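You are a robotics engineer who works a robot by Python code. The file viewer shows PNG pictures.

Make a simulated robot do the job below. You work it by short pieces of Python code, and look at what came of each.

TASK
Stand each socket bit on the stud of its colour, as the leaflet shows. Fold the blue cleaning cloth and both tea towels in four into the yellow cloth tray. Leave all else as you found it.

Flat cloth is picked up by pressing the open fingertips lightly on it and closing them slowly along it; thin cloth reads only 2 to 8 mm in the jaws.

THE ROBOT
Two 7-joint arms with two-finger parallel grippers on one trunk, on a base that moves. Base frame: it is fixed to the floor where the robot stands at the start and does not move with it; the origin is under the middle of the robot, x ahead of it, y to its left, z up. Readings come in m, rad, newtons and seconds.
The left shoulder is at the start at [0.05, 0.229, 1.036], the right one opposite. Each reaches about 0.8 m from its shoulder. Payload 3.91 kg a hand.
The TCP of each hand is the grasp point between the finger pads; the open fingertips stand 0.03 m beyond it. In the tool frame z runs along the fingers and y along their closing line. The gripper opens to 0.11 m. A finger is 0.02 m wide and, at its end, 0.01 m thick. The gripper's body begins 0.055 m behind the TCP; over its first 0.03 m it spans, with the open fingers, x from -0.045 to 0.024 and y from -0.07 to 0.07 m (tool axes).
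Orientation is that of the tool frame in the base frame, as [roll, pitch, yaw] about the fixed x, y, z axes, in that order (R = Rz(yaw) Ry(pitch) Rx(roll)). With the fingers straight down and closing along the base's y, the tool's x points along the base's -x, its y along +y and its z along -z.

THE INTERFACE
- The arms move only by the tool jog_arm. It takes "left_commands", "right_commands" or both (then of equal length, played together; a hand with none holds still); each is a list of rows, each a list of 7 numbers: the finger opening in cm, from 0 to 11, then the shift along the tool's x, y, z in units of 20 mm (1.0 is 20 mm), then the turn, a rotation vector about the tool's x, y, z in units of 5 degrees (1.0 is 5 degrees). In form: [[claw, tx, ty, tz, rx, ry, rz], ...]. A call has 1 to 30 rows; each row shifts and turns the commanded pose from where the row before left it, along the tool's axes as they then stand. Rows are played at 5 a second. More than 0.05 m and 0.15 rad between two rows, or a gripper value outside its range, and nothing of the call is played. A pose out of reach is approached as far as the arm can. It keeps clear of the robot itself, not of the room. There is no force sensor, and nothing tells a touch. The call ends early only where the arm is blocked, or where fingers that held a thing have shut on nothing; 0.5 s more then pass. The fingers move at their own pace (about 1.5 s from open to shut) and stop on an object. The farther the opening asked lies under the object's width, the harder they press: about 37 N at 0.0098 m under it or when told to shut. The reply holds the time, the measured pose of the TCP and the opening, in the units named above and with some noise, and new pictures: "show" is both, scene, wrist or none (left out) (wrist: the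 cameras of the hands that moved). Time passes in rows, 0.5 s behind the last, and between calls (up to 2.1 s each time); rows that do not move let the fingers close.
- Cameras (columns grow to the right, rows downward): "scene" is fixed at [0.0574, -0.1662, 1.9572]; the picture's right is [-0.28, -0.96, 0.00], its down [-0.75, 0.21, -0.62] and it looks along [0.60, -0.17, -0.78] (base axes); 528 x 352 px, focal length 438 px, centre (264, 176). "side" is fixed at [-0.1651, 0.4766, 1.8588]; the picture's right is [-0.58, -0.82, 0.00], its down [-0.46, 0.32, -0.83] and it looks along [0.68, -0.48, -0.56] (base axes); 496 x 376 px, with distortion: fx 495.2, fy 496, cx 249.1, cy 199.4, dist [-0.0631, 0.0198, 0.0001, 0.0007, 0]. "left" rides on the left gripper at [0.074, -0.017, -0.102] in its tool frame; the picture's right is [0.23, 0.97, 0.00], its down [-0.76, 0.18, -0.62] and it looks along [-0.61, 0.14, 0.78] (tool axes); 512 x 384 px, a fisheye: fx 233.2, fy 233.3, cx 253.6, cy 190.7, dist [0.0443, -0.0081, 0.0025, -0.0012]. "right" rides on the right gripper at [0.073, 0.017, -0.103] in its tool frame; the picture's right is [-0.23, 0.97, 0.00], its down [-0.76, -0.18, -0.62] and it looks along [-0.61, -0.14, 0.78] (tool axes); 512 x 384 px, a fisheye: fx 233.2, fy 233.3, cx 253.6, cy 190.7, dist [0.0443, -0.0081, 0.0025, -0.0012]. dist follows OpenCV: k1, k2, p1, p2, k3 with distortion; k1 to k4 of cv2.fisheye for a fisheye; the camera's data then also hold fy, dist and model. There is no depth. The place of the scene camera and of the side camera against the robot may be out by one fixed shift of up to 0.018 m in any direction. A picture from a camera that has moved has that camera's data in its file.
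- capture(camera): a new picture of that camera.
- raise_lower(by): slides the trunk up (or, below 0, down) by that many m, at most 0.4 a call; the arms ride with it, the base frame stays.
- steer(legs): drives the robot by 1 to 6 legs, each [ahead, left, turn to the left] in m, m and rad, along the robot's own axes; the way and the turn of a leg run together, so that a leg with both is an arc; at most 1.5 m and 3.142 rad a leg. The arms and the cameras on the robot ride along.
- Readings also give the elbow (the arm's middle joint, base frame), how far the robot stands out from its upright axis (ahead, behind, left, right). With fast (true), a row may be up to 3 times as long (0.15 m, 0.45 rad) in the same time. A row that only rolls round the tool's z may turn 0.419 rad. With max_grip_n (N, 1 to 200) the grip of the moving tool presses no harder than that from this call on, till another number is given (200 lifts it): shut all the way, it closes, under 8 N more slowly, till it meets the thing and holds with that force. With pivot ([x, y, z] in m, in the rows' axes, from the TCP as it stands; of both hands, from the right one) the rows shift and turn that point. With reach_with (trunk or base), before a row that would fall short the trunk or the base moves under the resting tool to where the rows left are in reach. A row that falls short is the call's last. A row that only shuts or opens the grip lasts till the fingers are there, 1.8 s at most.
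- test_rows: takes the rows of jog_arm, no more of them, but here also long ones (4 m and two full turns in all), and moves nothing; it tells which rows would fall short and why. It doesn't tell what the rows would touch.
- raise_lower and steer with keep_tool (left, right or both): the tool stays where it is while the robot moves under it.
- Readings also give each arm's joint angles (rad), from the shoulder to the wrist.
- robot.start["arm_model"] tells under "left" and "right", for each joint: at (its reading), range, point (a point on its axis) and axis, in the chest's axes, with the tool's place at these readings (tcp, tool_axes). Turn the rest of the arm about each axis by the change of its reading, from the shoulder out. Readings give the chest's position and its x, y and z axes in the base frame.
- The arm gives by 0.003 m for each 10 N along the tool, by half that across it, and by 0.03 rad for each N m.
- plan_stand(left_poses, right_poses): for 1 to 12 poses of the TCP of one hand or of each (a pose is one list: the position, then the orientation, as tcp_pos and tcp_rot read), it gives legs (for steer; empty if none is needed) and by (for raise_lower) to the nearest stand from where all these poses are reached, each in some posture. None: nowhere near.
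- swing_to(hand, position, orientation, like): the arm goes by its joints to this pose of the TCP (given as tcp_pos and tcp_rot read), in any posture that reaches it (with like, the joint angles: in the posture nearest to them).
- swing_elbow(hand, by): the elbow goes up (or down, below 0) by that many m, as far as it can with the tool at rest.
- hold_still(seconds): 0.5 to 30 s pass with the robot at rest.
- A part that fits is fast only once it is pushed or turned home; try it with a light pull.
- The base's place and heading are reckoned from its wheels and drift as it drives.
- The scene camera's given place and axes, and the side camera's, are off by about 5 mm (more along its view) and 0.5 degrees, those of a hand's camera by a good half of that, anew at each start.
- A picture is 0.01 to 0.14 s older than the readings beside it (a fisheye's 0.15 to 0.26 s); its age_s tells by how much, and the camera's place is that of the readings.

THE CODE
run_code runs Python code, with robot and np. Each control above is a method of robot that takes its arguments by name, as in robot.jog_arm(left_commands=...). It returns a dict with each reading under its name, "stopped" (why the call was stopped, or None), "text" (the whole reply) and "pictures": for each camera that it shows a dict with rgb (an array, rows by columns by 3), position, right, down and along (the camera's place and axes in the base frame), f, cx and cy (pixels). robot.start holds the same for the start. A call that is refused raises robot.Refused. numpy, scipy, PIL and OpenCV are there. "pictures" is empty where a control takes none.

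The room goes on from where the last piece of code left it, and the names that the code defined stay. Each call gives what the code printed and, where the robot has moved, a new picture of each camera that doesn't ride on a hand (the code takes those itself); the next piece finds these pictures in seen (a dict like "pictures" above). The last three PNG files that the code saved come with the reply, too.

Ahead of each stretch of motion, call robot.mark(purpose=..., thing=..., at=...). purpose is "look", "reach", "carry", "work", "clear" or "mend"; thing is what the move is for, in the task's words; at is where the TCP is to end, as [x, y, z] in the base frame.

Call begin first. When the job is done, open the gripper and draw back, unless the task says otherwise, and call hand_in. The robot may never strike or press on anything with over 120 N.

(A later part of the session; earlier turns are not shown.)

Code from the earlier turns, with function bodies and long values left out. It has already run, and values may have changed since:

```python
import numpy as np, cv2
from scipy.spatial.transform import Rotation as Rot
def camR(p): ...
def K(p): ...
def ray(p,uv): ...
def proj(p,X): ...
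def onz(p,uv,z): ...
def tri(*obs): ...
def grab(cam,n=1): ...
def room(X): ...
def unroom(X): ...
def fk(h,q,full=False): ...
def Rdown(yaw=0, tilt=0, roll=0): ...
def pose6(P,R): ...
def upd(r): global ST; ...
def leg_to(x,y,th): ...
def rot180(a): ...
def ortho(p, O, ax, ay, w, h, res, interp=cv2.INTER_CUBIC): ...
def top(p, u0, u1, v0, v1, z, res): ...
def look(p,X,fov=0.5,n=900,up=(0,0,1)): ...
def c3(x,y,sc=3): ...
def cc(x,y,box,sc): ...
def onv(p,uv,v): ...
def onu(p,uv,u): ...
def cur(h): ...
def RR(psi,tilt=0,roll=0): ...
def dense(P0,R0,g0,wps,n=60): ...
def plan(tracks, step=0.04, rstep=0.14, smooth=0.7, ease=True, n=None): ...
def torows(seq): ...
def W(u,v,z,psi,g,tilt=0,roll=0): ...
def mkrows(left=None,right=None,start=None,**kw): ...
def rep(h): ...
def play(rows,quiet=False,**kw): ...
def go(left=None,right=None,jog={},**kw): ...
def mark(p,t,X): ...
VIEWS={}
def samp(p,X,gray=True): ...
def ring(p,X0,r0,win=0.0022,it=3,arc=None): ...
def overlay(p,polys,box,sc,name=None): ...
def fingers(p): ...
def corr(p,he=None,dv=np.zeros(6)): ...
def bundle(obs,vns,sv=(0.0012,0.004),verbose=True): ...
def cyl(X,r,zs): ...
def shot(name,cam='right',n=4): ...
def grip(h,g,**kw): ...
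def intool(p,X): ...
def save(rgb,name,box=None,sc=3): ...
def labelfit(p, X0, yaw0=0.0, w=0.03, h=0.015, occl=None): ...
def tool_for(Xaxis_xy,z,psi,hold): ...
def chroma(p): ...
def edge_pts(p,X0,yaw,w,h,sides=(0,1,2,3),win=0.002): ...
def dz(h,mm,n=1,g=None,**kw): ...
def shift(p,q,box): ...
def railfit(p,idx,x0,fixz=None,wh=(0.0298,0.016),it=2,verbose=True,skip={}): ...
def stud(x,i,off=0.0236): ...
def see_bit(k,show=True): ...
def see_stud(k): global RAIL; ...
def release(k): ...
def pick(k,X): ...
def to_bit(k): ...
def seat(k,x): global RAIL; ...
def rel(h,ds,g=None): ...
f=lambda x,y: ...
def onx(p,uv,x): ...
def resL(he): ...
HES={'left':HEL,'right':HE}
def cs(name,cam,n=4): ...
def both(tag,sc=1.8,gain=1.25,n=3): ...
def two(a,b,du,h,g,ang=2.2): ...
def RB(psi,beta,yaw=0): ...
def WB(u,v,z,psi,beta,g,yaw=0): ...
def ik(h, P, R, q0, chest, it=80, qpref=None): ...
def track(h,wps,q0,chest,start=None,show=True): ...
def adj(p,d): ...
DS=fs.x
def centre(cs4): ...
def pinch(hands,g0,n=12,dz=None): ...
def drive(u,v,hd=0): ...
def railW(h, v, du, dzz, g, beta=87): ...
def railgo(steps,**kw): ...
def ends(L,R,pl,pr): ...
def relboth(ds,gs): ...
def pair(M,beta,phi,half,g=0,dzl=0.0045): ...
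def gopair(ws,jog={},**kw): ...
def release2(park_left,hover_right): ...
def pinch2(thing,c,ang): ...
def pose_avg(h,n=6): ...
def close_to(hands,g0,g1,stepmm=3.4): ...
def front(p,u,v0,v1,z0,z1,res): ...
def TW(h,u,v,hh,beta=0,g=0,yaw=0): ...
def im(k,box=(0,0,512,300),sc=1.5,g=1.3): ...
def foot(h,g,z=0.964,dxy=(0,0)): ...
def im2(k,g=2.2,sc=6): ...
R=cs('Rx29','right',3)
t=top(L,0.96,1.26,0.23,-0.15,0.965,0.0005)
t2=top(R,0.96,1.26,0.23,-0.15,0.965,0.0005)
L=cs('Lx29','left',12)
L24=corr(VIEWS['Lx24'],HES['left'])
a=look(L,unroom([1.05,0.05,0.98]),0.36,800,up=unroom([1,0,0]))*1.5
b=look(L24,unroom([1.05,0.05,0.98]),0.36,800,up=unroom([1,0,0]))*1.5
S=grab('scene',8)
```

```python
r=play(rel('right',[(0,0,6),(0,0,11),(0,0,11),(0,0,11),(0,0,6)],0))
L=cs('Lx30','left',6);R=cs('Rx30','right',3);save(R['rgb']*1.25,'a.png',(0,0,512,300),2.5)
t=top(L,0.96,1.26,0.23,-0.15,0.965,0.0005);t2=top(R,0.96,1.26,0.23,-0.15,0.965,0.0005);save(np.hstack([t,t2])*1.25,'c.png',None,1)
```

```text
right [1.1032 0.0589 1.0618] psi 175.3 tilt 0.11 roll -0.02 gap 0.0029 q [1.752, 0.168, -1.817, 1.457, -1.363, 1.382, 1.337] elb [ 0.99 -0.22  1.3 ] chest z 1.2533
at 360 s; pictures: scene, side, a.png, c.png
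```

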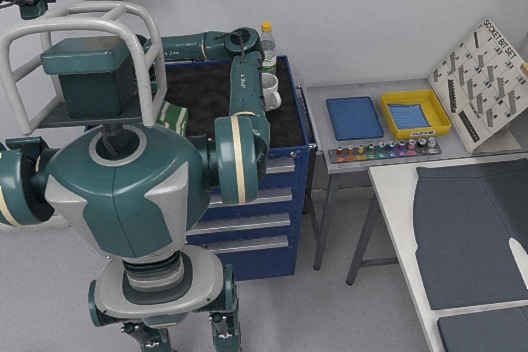

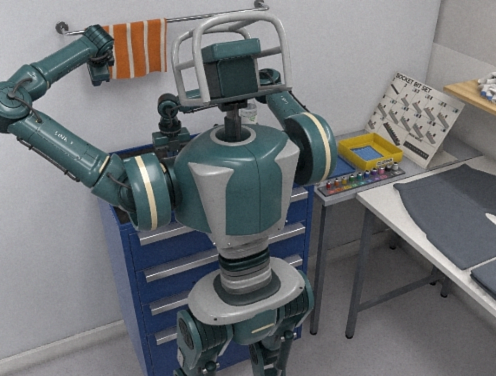

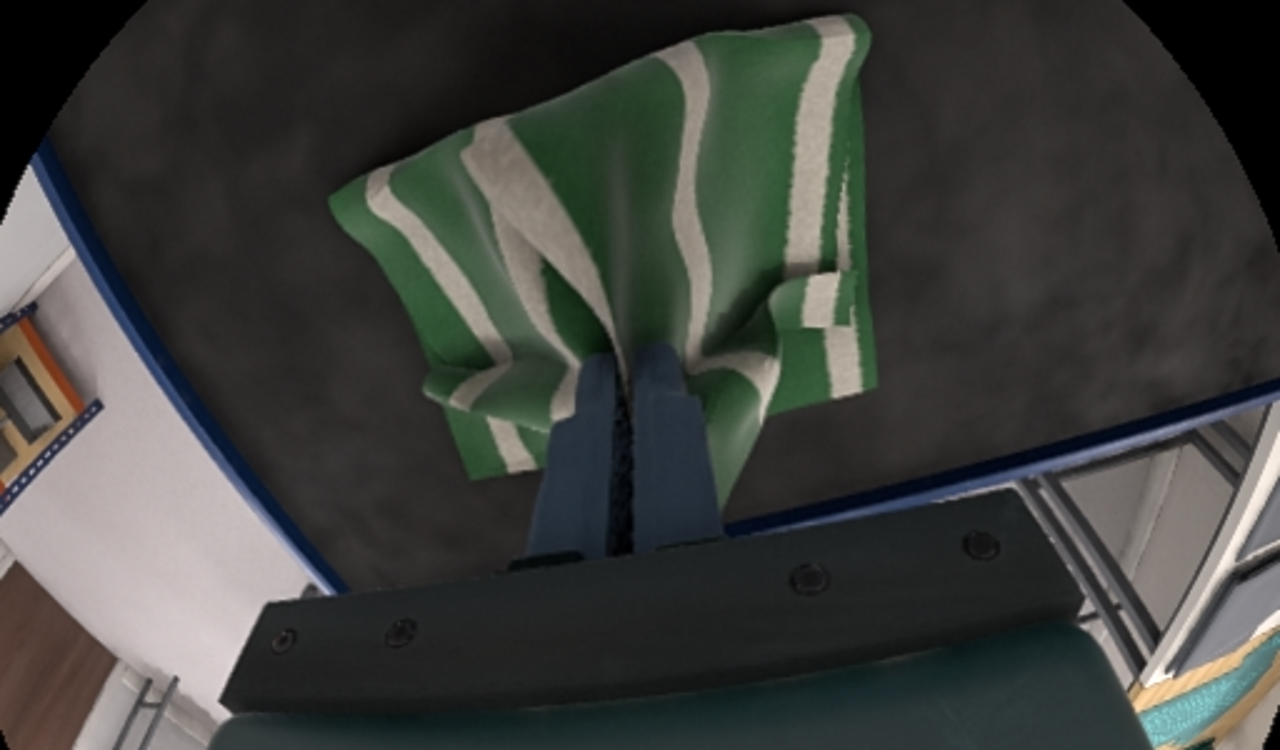

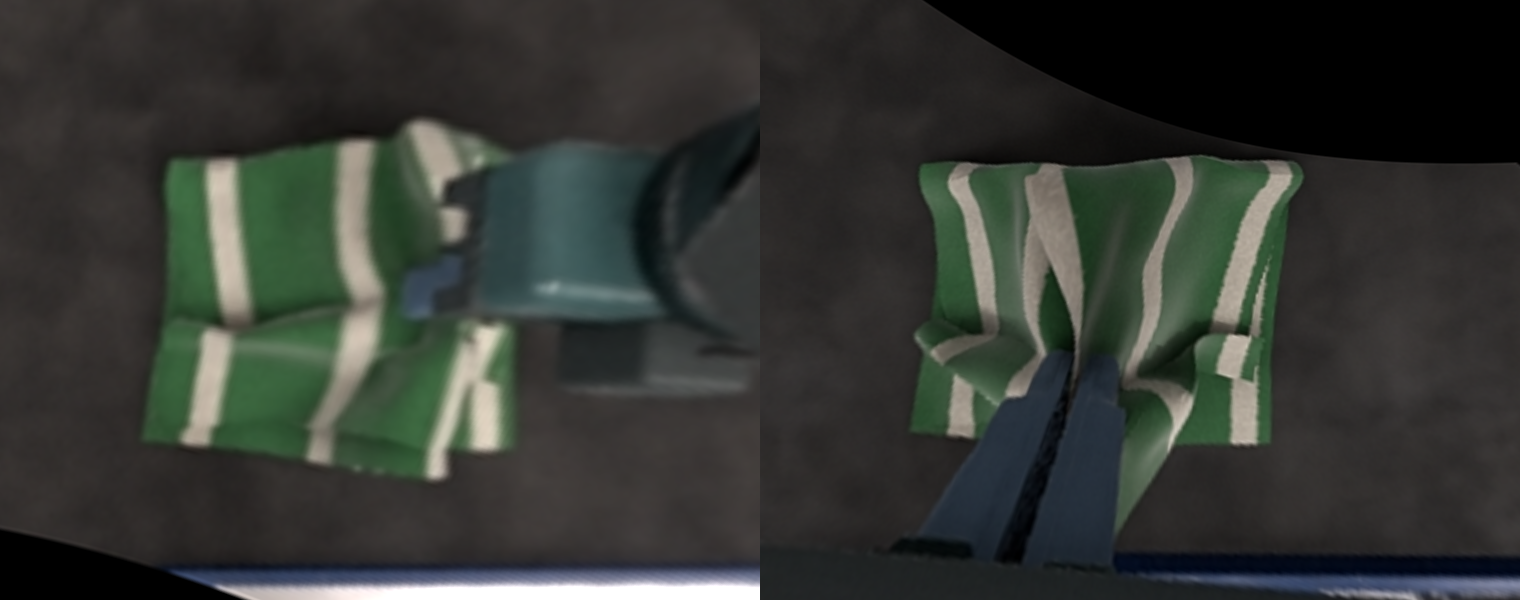

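```python
mark('carry','green tea towel',[1.07,-0.04,1.26])
go(right=[W(1.103,0.059,1.135,-184.7,0),W(1.095,0.03,1.21,-183,0),W(1.07,-0.04,1.26,-180,0)],step=0.018)
```

```text
right [ 1.0706 -0.0393  1.2602] psi -179.9 tilt 0.11 roll 0.44 gap 0.0029 q [2.073, 0.457, -1.611, 1.595, -1.112, 1.745, 1.173] elb [ 0.94 -0.3   1.39] chest z 1.2538
at 364 s; pictures: scene, side
```

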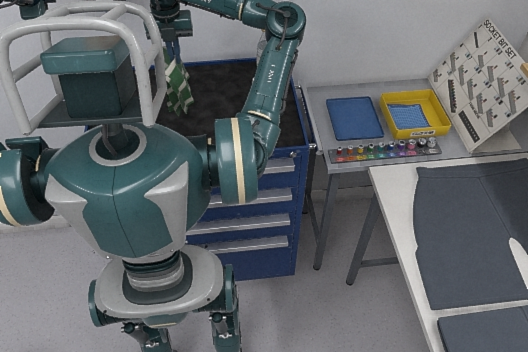

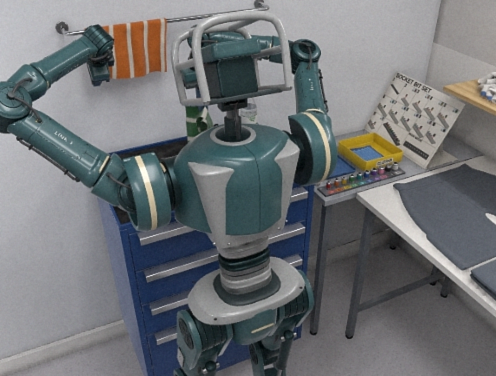

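```python
L=cs('Lx31','left',4);R=cs('Rx31','right',3);save(R['rgb']*1.25,'a.png',(0,0,512,300),2.5)
S=grab('scene',6);D=grab('side',6)
a=look(S,unroom([1.07,-0.04,1.17]),0.3,700);b=look(D,unroom([1.07,-0.04,1.17]),0.3,700)
save(np.hstack([a,b])*1.2,'c.png',None,1)
save(L['rgb']*1.25,'b.png',(0,150,200,384),4)
```

```text
at 365 s; pictures: a.png, c.png, b.png
```

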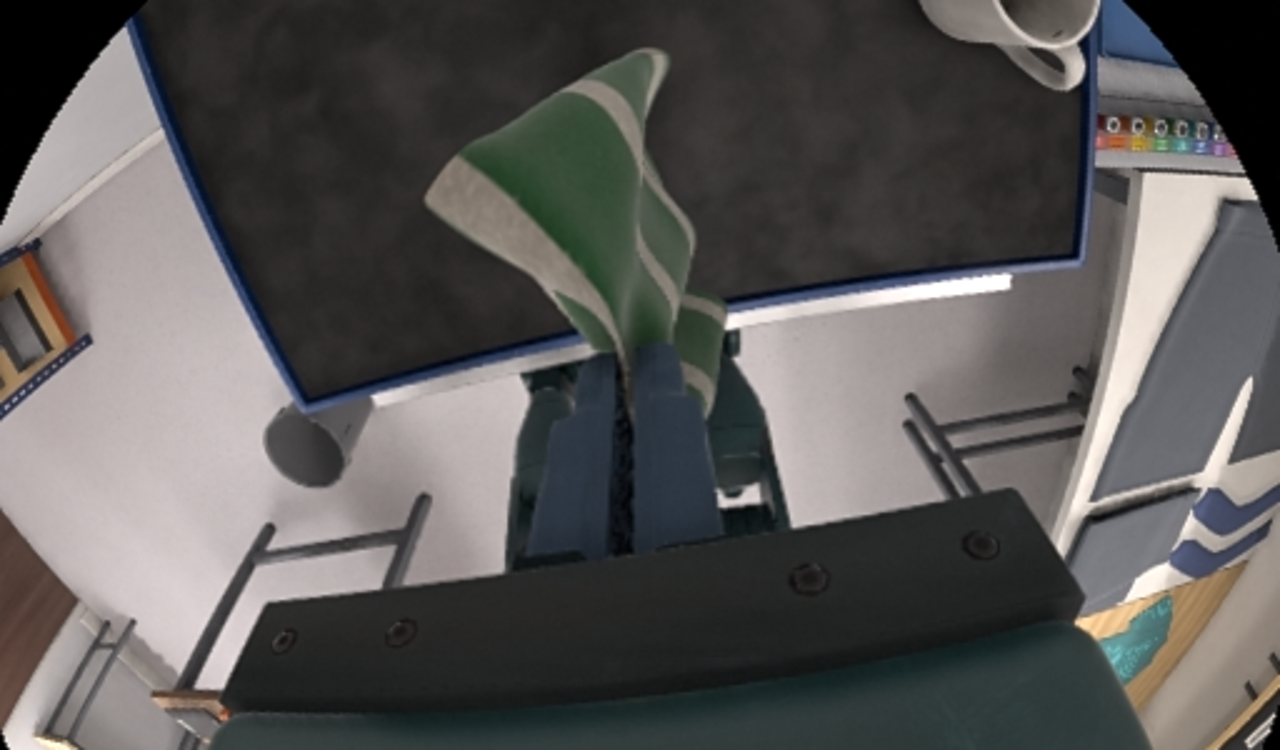

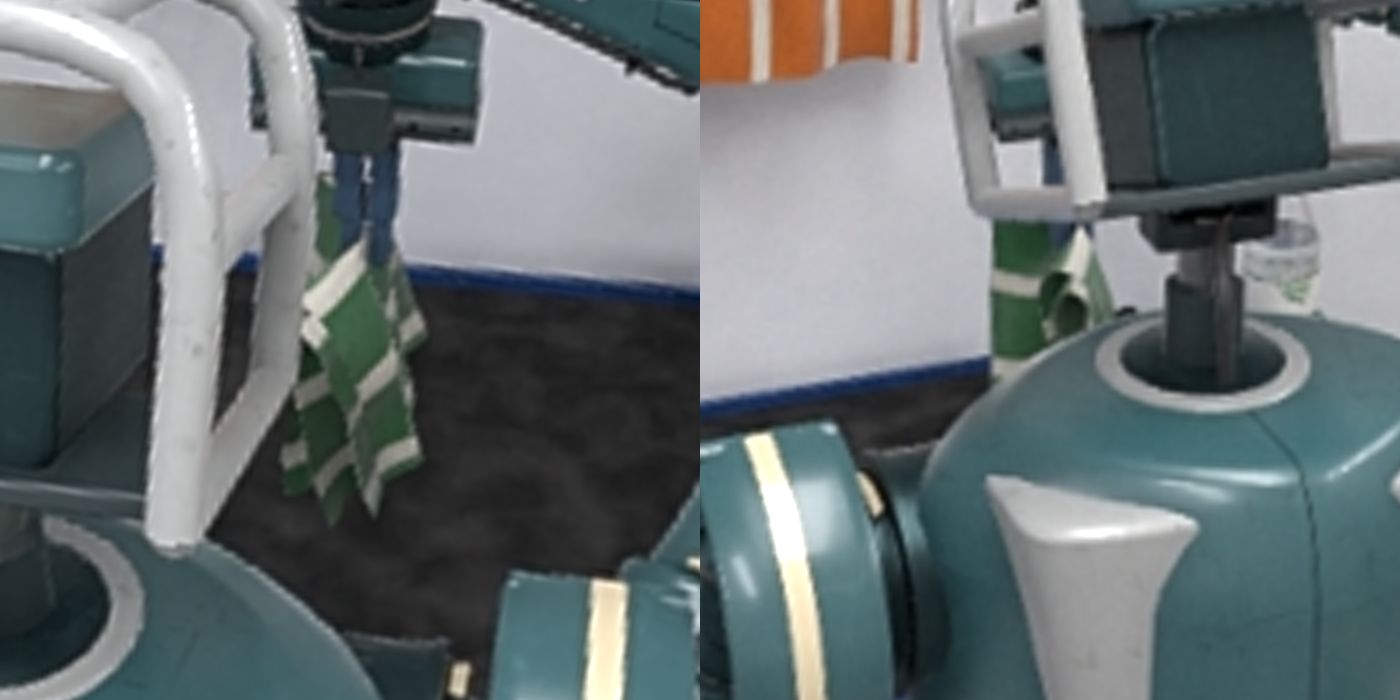

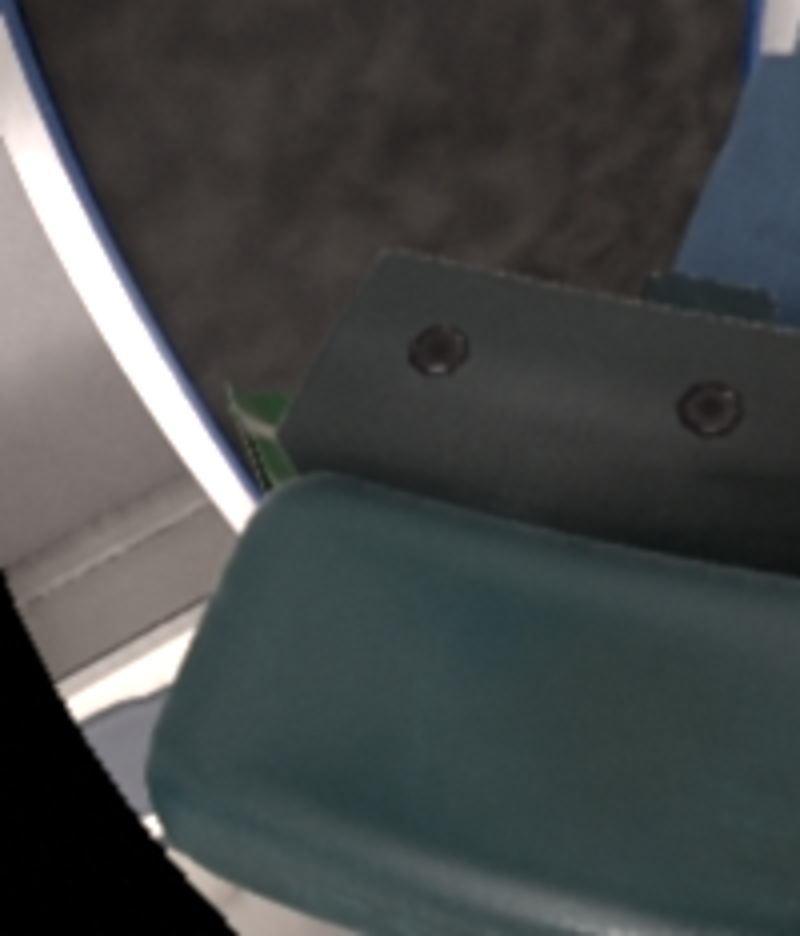

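```python
mark('carry','green tea towel',[1.193,-0.885,1.04])
drive(0.638,-0.345,np.radians(17))
rep('right');rep('left')
```

```text
base [ 0.6336 -0.3407] 16.100114043176134 chest [ 0.6352 -0.3396  1.2539]
left [ 1.0602 -0.0061  1.3807] psi -74.7 tilt -0.00 roll 49.48 gap 0.0398 q [2.609, 0.796, -2.021, 1.862, -1.541, 1.216, 2.597] elb [0.68 0.13 1.45] chest z 1.2539
right [ 1.0755 -0.3026  1.2603] psi -164.5 tilt 0.11 roll -0.09 gap 0.0029 q [2.072, 0.463, -1.609, 1.599, -1.112, 1.74, 1.175] elb [ 1.02 -0.59  1.39] chest z 1.2539
right [ 1.0755 -0.3026  1.2603] psi -164.5 tilt 0.11 roll -0.09 gap 0.0029 q [2.072, 0.463, -1.609, 1.599, -1.112, 1.74, 1.175] elb [ 1.02 -0.59  1.39] chest z 1.2539
left [ 1.0602 -0.0061  1.3807] psi -74.7 tilt -0.00 roll 49.48 gap 0.0398 q [2.609, 0.796, -2.021, 1.862, -1.541, 1.216, 2.597] elb [0.68 0.13 1.45] chest z 1.2539
at 369 s; pictures: scene, side
```

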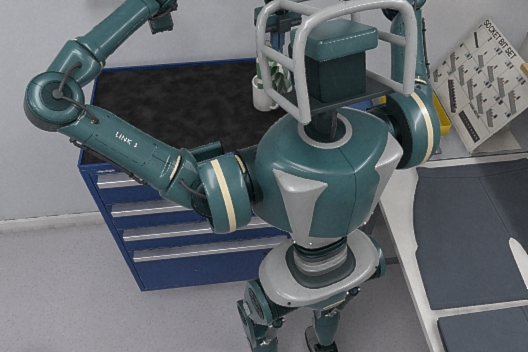

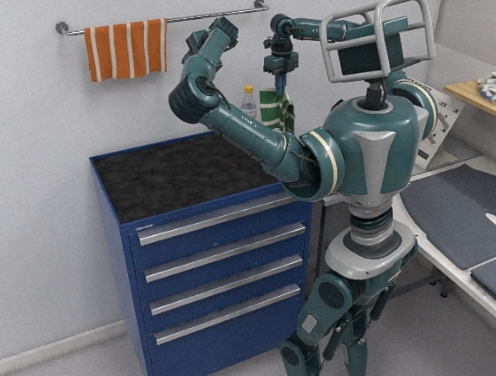

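```python
S=grab('scene',8);D=grab('side',8);Da=adj(D,DS)
a=look(S,unroom([1.075,-0.30,1.17]),0.22,700);b=look(Da,unroom([1.075,-0.30,1.17]),0.22,700)
save(np.hstack([a,b])*1.3,'c.png',None,1)
R=cs('Rx32','right',3);save(R['rgb']*1.25,'a.png',(0,0,512,300),2.5)
for psi in (-1.7,):
    rows=mkrows(right=[W(1.15,-0.66,1.19,-70,0),W(1.193,-0.885,1.04,psi,0)]);print(len(rows['right_commands']),robot.test_rows(right_commands=rows['right_commands'][:30])['text'])
```

```text
22 right hand would fall short: row 21, 22 (row 21: joint 7 at its end (1 is at the shoulder); short by 0.018 m and 0.07 rad; another posture of the arm reaches the last pose; with reach_with the robot looks for a place from which the rows are in reach)
at 370 s; pictures: scene, side, c.png, a.png
```

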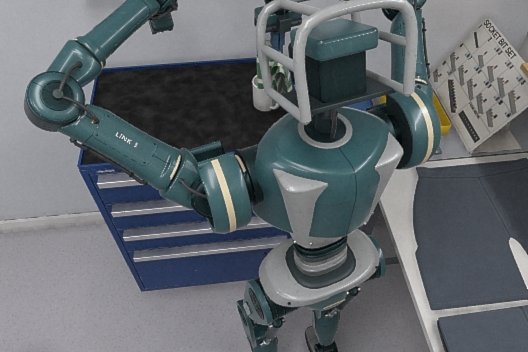

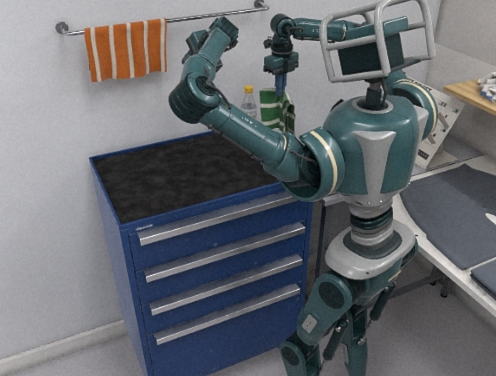

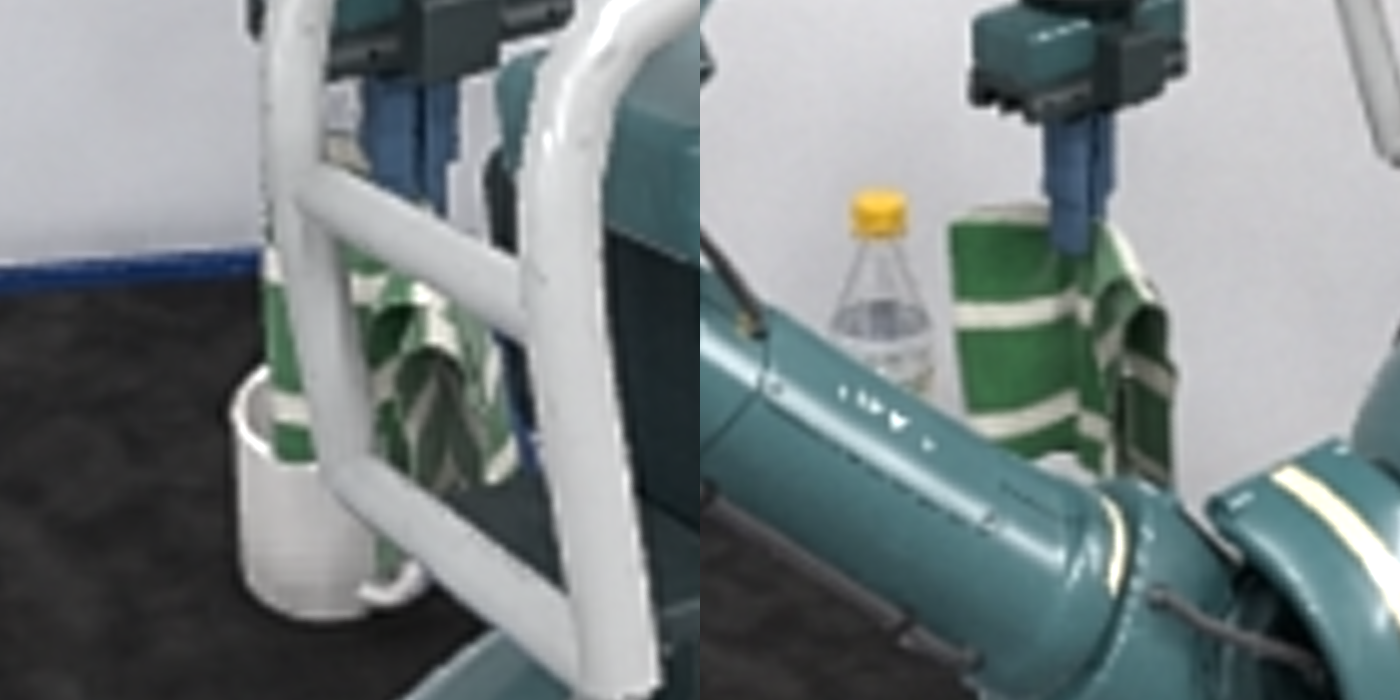

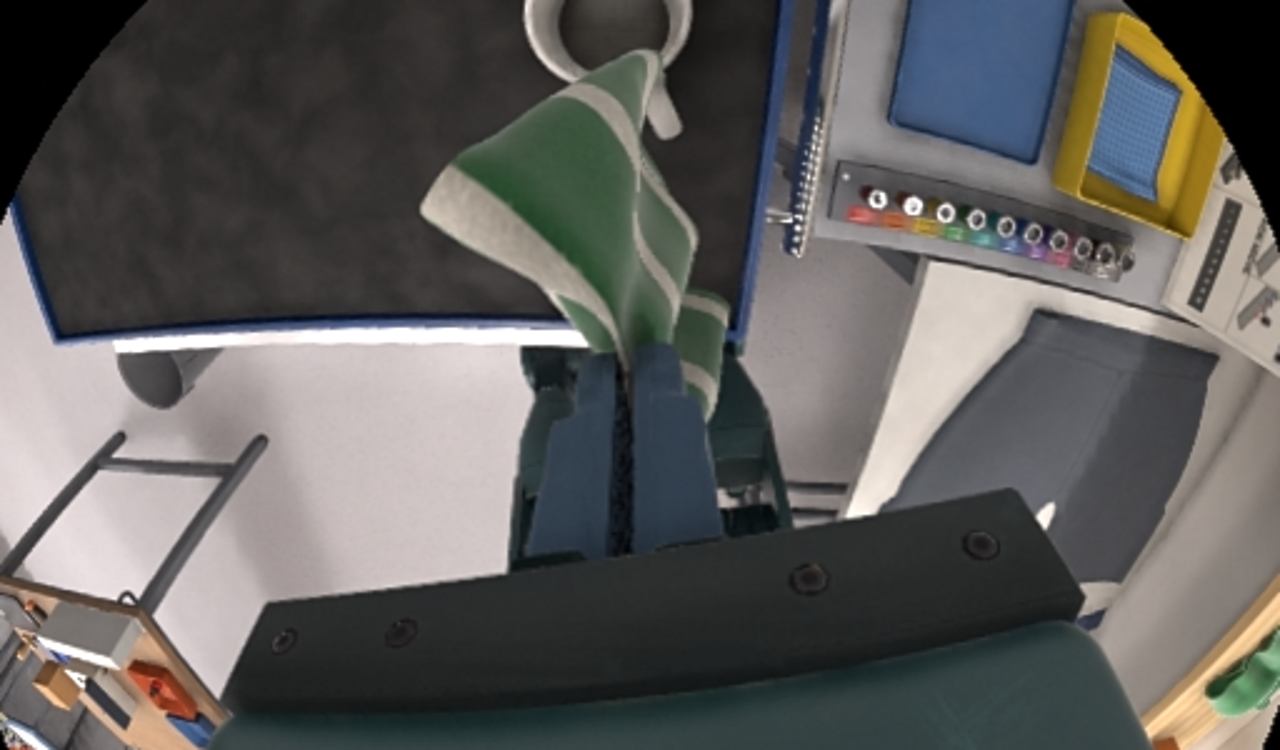

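```python
def tst(ws,h='right',**kw):
    rows=mkrows(**{h:ws},**kw);k=h+'_commands';n=len(rows[k])
    if n>30:
        rows=mkrows(**{h:ws},step=0.06)
    return n,len(rows[k]),robot.test_rows(**{k:rows[k][:30]})['text']
print(tst([W(1.15,-0.64,1.20,-178,0),W(1.2,-0.785,1.03,-184,0),W(1.204,-0.79,0.96,-184,0),W(1.204,-0.86,0.92,-184,0),W(1.204,-0.895,0.86,-184,0)]))
for p0 in(-10,-16):
    print(tst([W(1.15,-0.66,1.19,-70,0),W(1.193,-0.885,1.04,p0,0),W(1.204,-0.895,0.96,p0,0),W(1.207,-0.78,0.86,-3,0)]))
```

```text
(21, 21, 'every row is in reach')
(27, 27, 'right hand would fall short: row 21, 22 (row 21: joint 7 at its end (1 is at the shoulder); short by 0.03 m and 0.052 rad; another posture of the arm reaches the last pose; with reach_with the robot looks for a place from which the rows are in reach)')
(26, 26, 'right hand would fall short: row 21 (row 21: joint 7 at its end (1 is at the shoulder); short by 0.037 m and 0.0 rad; another posture of the arm reaches the last pose; with reach_with the robot looks for a place from which the rows are in reach)')
at 370 s; pictures: scene, side
```

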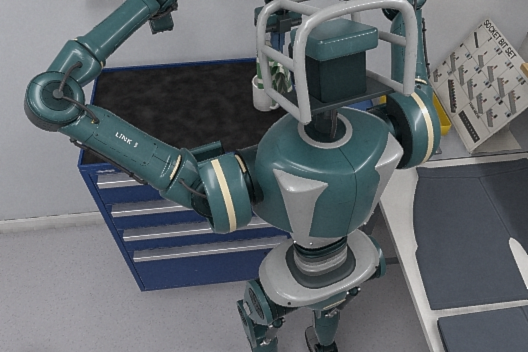

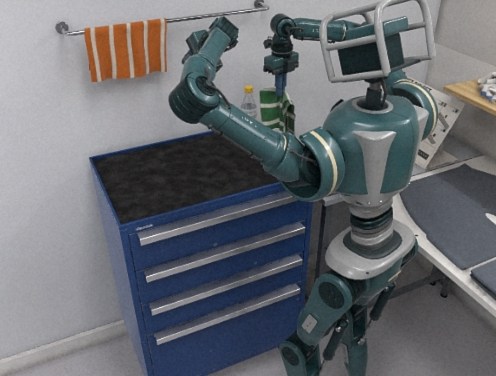

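```python
mark('carry','green tea towel',[1.204,-0.895,0.865])
go(right=[W(1.10,-0.47,1.24,-172,0),W(1.165,-0.68,1.15,-182,0),W(1.2,-0.783,1.025,-187,0)],step=0.032)
```

```text
right [ 1.1992 -0.7831  1.0252] psi 173.0 tilt 0.11 roll 0.09 gap 0.0029 q [1.674, 1.381, -1.838, 1.283, -1.504, 1.419, 0.293] elb [ 0.9  -0.81  1.26] chest z 1.2572
at 374 s; pictures: scene, side
```

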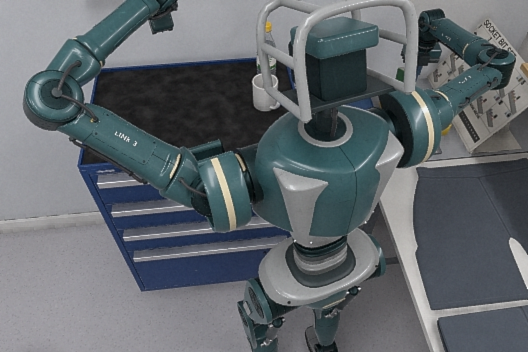

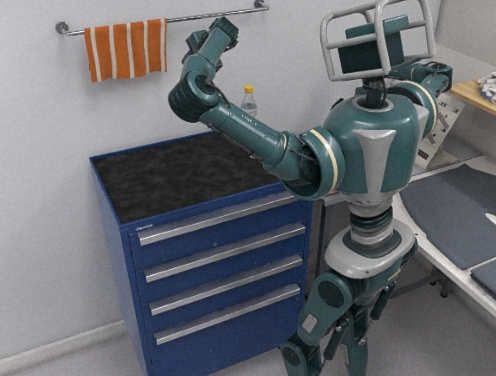

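```python
R=cs('Rx33','right',4);save(R['rgb']*1.15,'a.png',(0,0,512,300),2.5)
save(np.hstack([top(R,1.0,1.35,-0.68,-1.05,z,0.0005) for z in (0.847,0.803)])*1.15,'b.png',None,1)
S=grab('scene',6);D=grab('side',6);Da=adj(D,DS)
a=look(S,unroom([1.2,-0.8,0.92]),0.25,700);b=look(Da,unroom([1.2,-0.8,0.92]),0.25,700)
save(np.hstack([a,b])*1.2,'c.png',None,1)
```

```text
at 375 s; pictures: a.png, b.png, c.png
```

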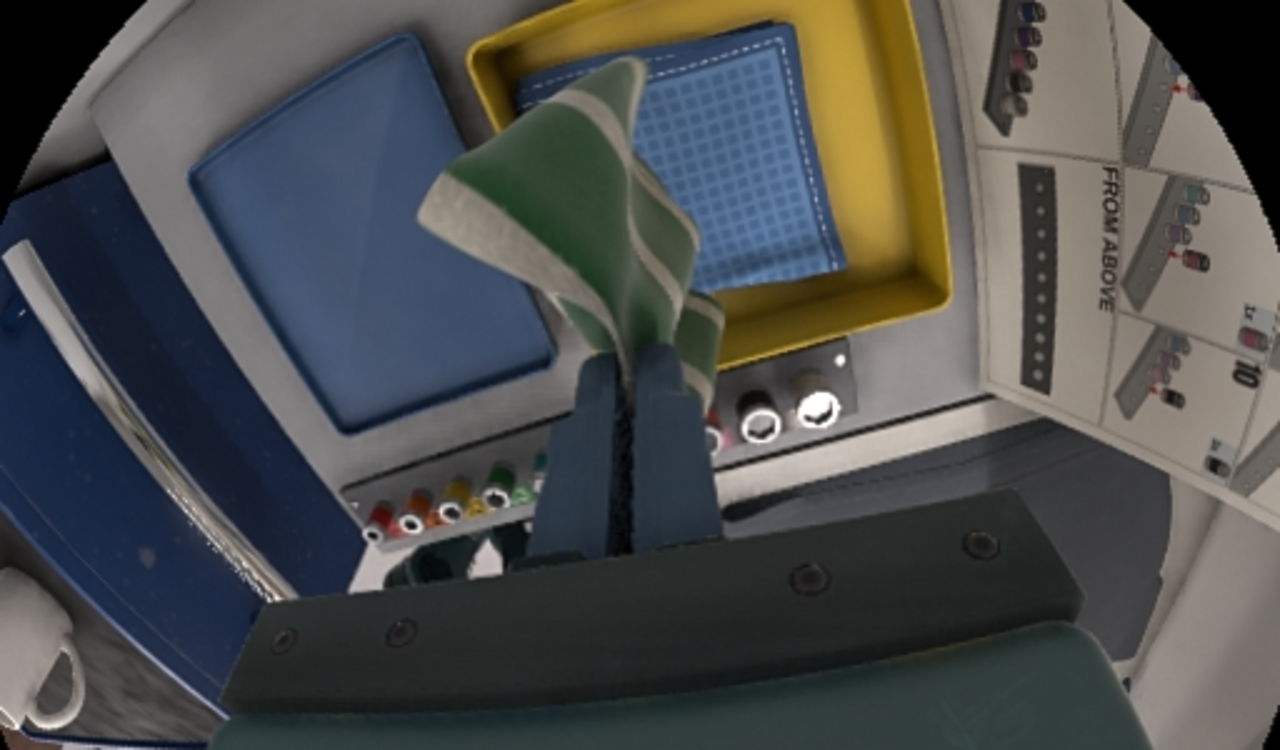

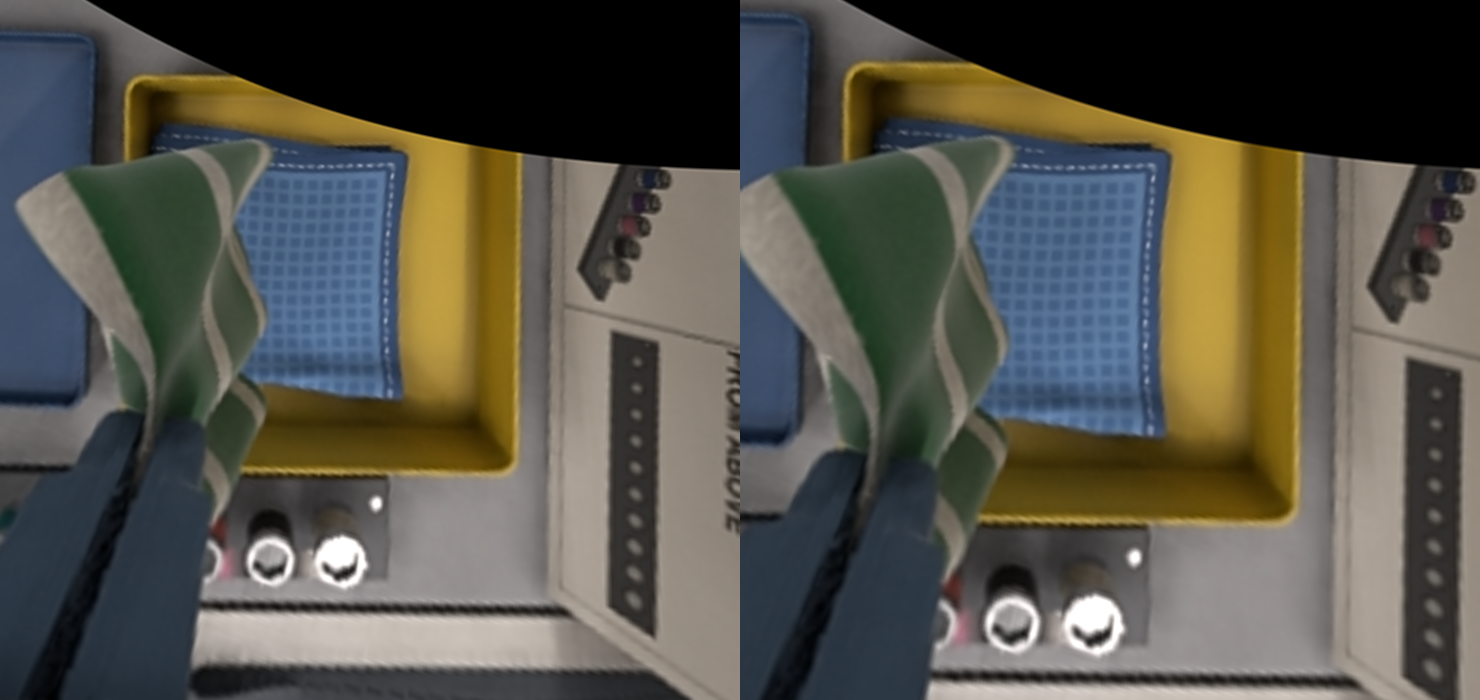

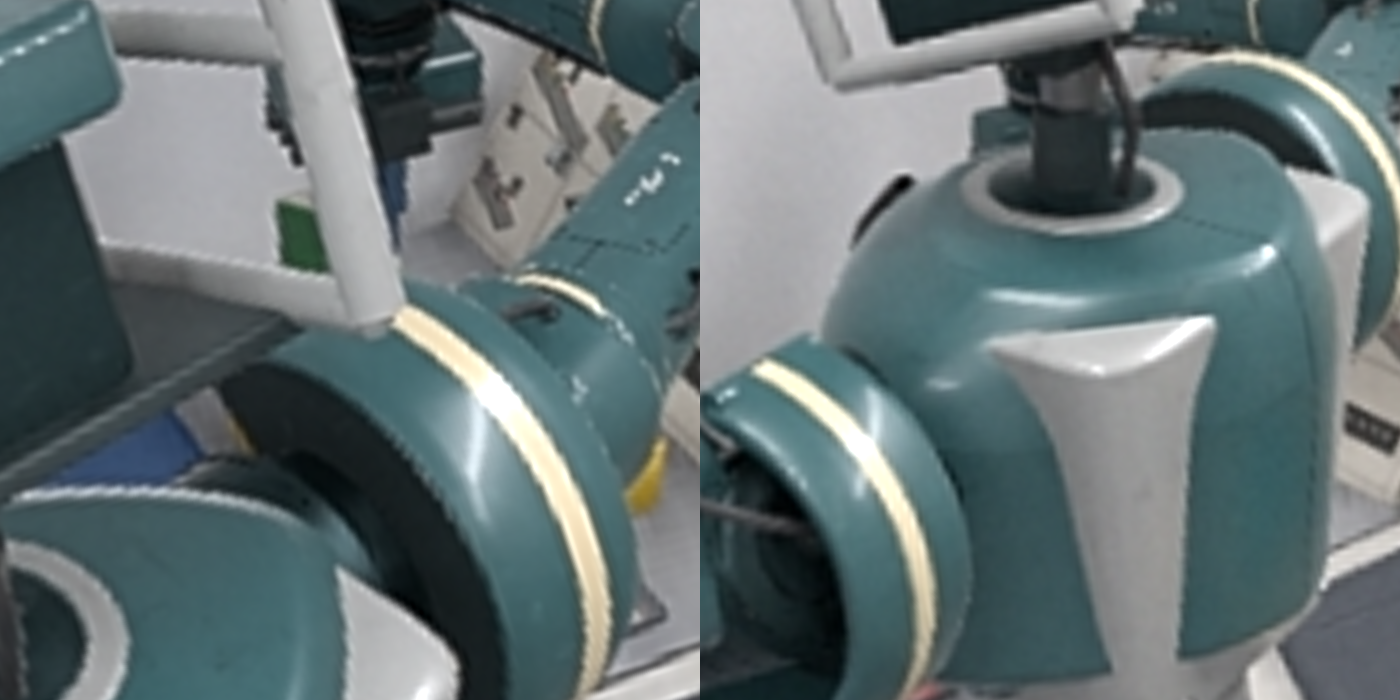

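```python
go(right=[W(1.207,-0.777,0.985,-184,0),W(1.208,-0.779,0.962,-184,0),W(1.208,-0.803,0.948,-183.5,0),W(1.209,-0.835,0.927,-183,0)],step=0.014)
```

```text
right [ 1.2091 -0.8332  0.9273] psi 176.8 tilt -0.11 roll 0.09 gap 0.0029 q [1.477, 1.255, -1.981, 0.955, -1.293, 1.148, -0.017] elb [ 0.93 -0.79  1.23] chest z 1.2528
at 378 s; pictures: scene, side
```

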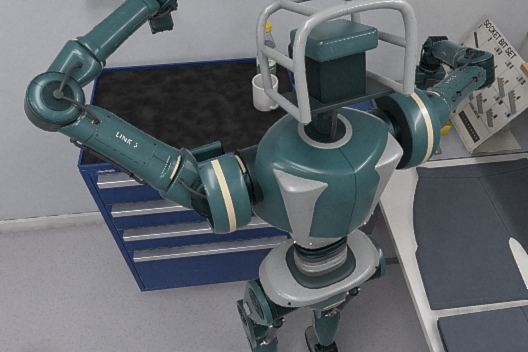

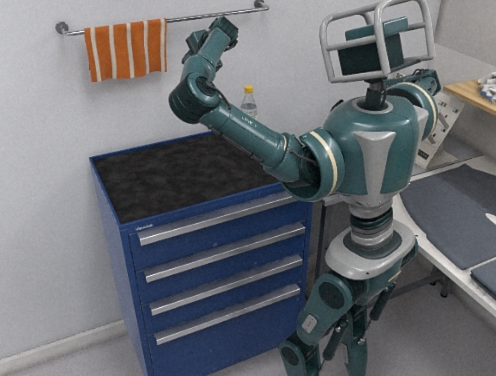

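```python
R=cs('Rx34','right',4);save(R['rgb']*1.15,'a.png',(0,0,512,300),2.5)
save(top(R,1.05,1.35,-0.68,-1.0,0.812,0.0004)*1.15,'b.png',None,1)
```

```text
at 378 s; pictures: a.png, b.png
```

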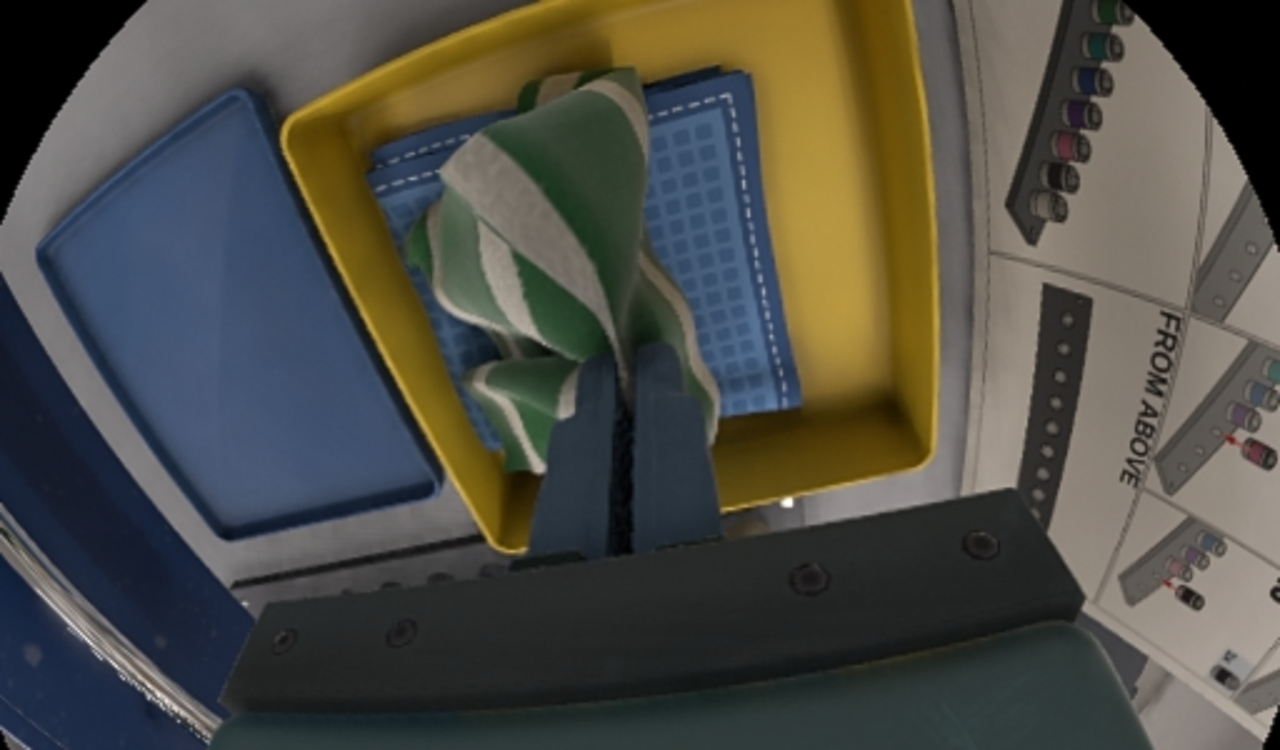

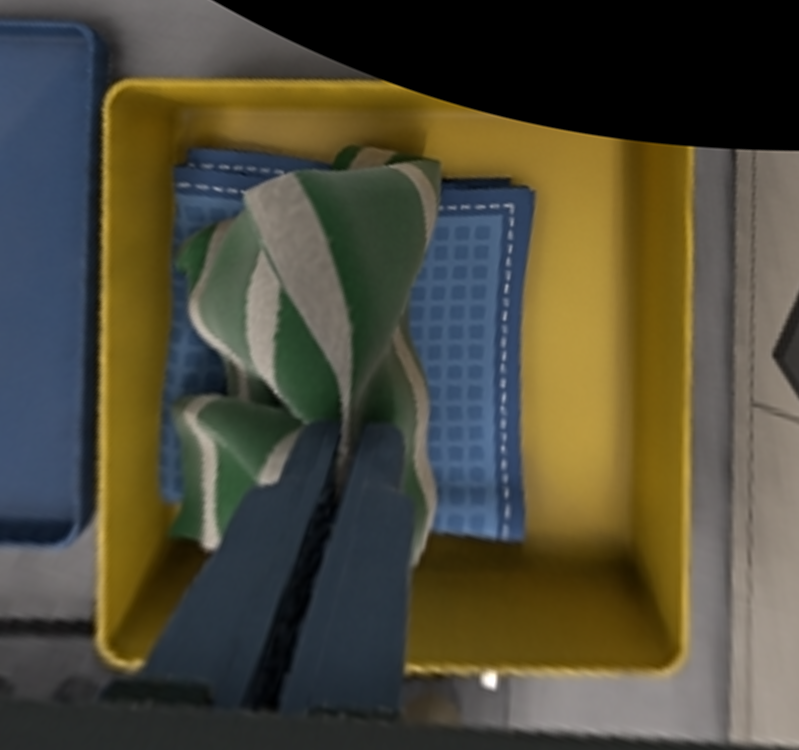

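```python
go(right=[W(1.209,-0.865,0.912,-183,0),W(1.209,-0.888,0.888,-182.5,0)],step=0.014)
R=cs('Rx35','right',4);save(R['rgb']*1.15,'a.png',(0,0,512,300),2.5)
save(top(R,1.05,1.35,-0.68,-1.0,0.812,0.0004)*1.15,'b.png',None,1)
```

```text
right [ 1.2078 -0.8878  0.8881] psi 177.3 tilt -0.00 roll 0.09 gap 0.0029 q [1.236, 1.107, -1.909, 0.52, -1.065, 1.136, -0.347] elb [ 0.96 -0.76  1.2 ] chest z 1.2529
at 380 s; pictures: scene, side, a.png, b.png
```

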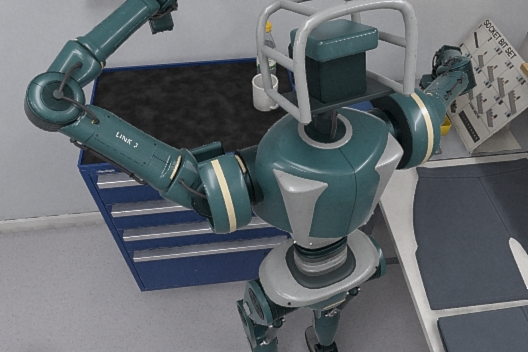

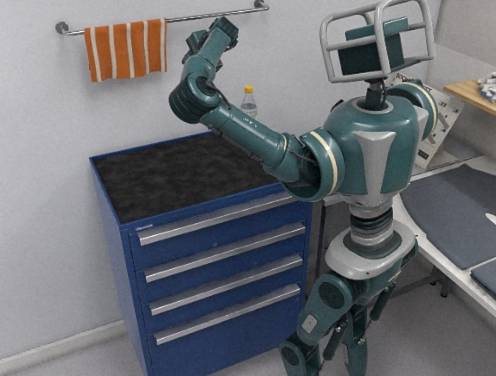

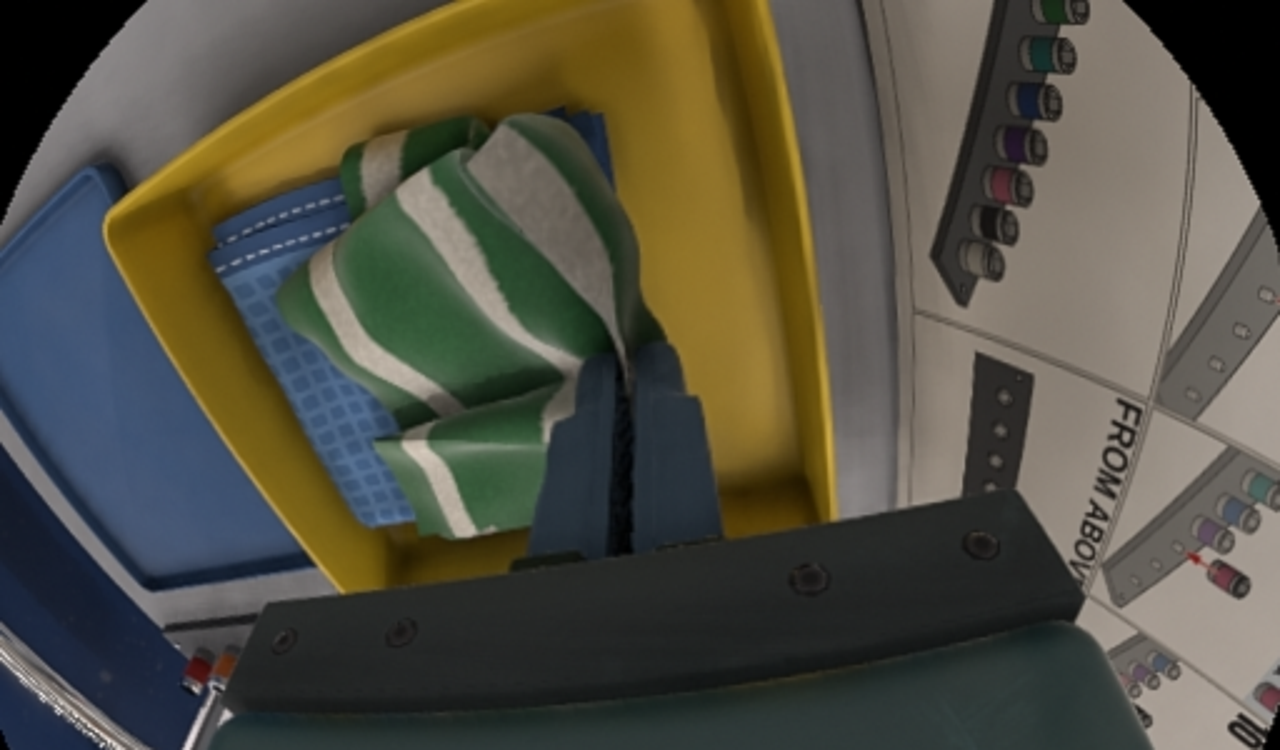

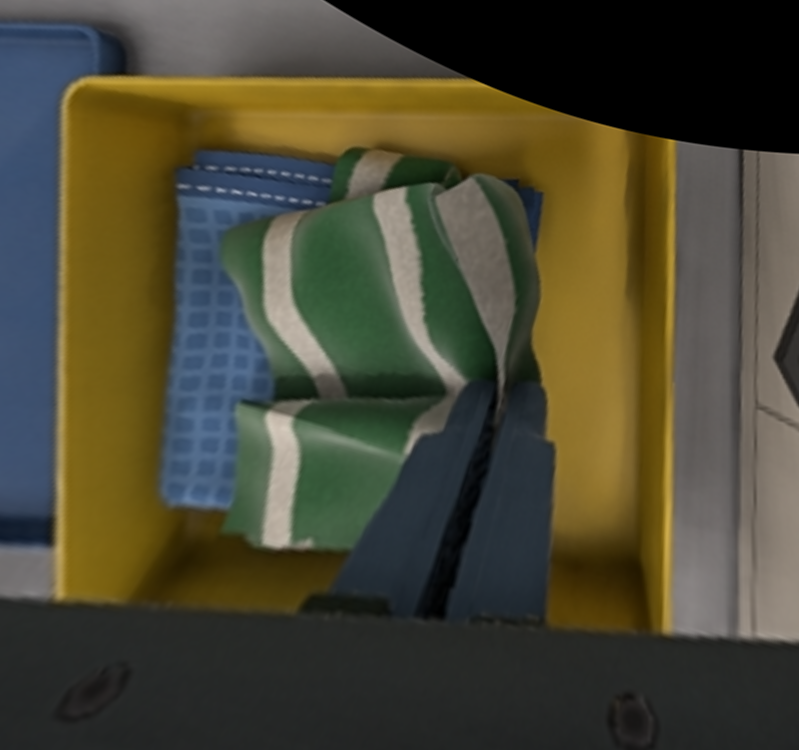

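```python
ws=[W(1.208,-0.903,0.874,-182.5,0),W(1.207,-0.909,0.860,-182.5,0)]
print(tst(ws,step=0.011))
```

```text
(5, 5, 'right hand would fall short: row 3, 4 (row 3: the arm is stretched; short by 0.005 m and 0.0 rad; the last pose is in reach with the trunk moved by -0.05 m; with reach_with the robot looks for a place from which the rows are in reach)')
at 380 s; pictures: scene, side
```

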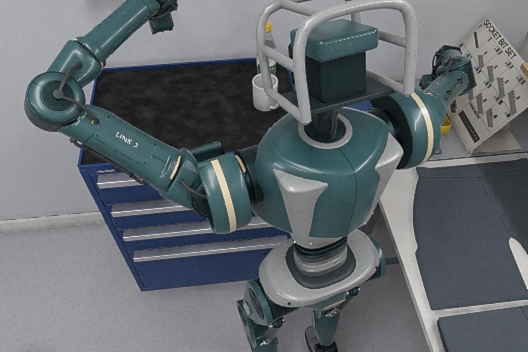

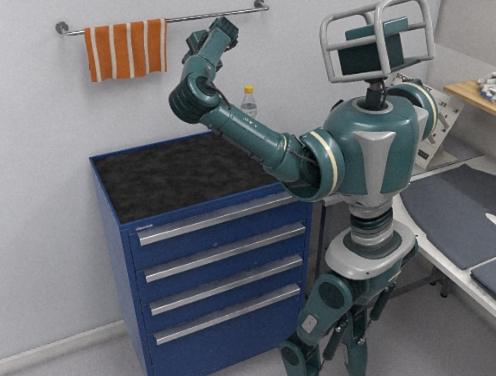

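```python
print(room(W(1,0,1,-180,0,10)[1][:,2]),room(W(1,0,1,-180,0,0,10)[1][:,2]))
def TT(u,v,ztcp,psi,g,lean_u=0,lean_v=0):
    # fingertip placed as for an upright hand at (u,v,ztcp); fingers lean toward +u / +v by these degrees
    R0=RR(psi,0,0);Rl=Rot.from_rotvec(unroom([np.radians(lean_v),-np.radians(lean_u),0])).as_matrix()@R0
    T=unroom([u,v,ztcp-0.031]);return (T-0.031*Rl[:,2],Rl,g)
print(room(TT(1,0,1,-180,0,10,0)[1][:,2]),room(TT(1,0,1,-180,0,0,10)[1][:,2]))
for lu in(6,9,12):
    print(lu,tst([TT(1.207,-0.904,0.876,-182.5,0,lu*0.7),TT(1.206,-0.912,0.860,-182.5,0,lu)],step=0.011))
```

```text
[-0.1736 -0.     -0.9848] [ 0.     -0.1736 -0.9848]
[ 0.1736  0.     -0.9848] [ 0.      0.1736 -0.9848]
6 (5, 5, 'every row is in reach')
9 (5, 5, 'every row is in reach')
12 (5, 5, 'every row is in reach')
at 380 s; pictures: scene, side
```

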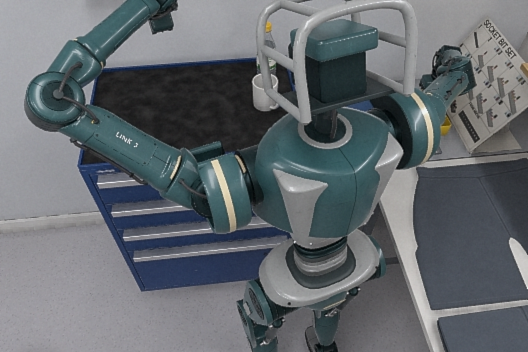

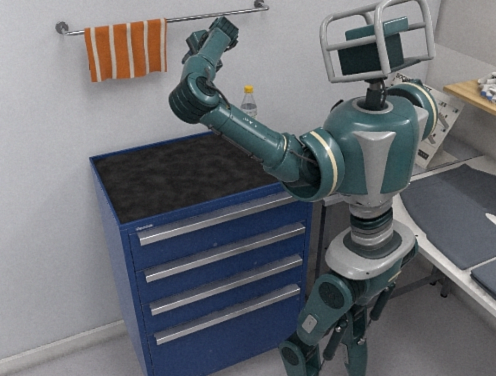

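```python
go(right=[TT(1.207,-0.904,0.876,-182.5,0,5),TT(1.206,-0.912,0.860,-182.5,0,7)],step=0.011)
R=cs('Rx36','right',4);save(R['rgb']*1.2,'a.png',(0,0,512,300),2.5)
save(top(R,1.05,1.35,-0.68,-1.0,0.815,0.0004)*1.2,'b.png',None,1)
```

```text
right [ 1.202  -0.911   0.8592] psi 177.9 tilt -6.70 roll -0.38 gap 0.0029 q [1.087, 1.121, -1.829, 0.466, -0.941, 0.986, -0.485] elb [ 0.95 -0.77  1.18] chest z 1.2529
at 381 s; pictures: scene, side, a.png, b.png
```

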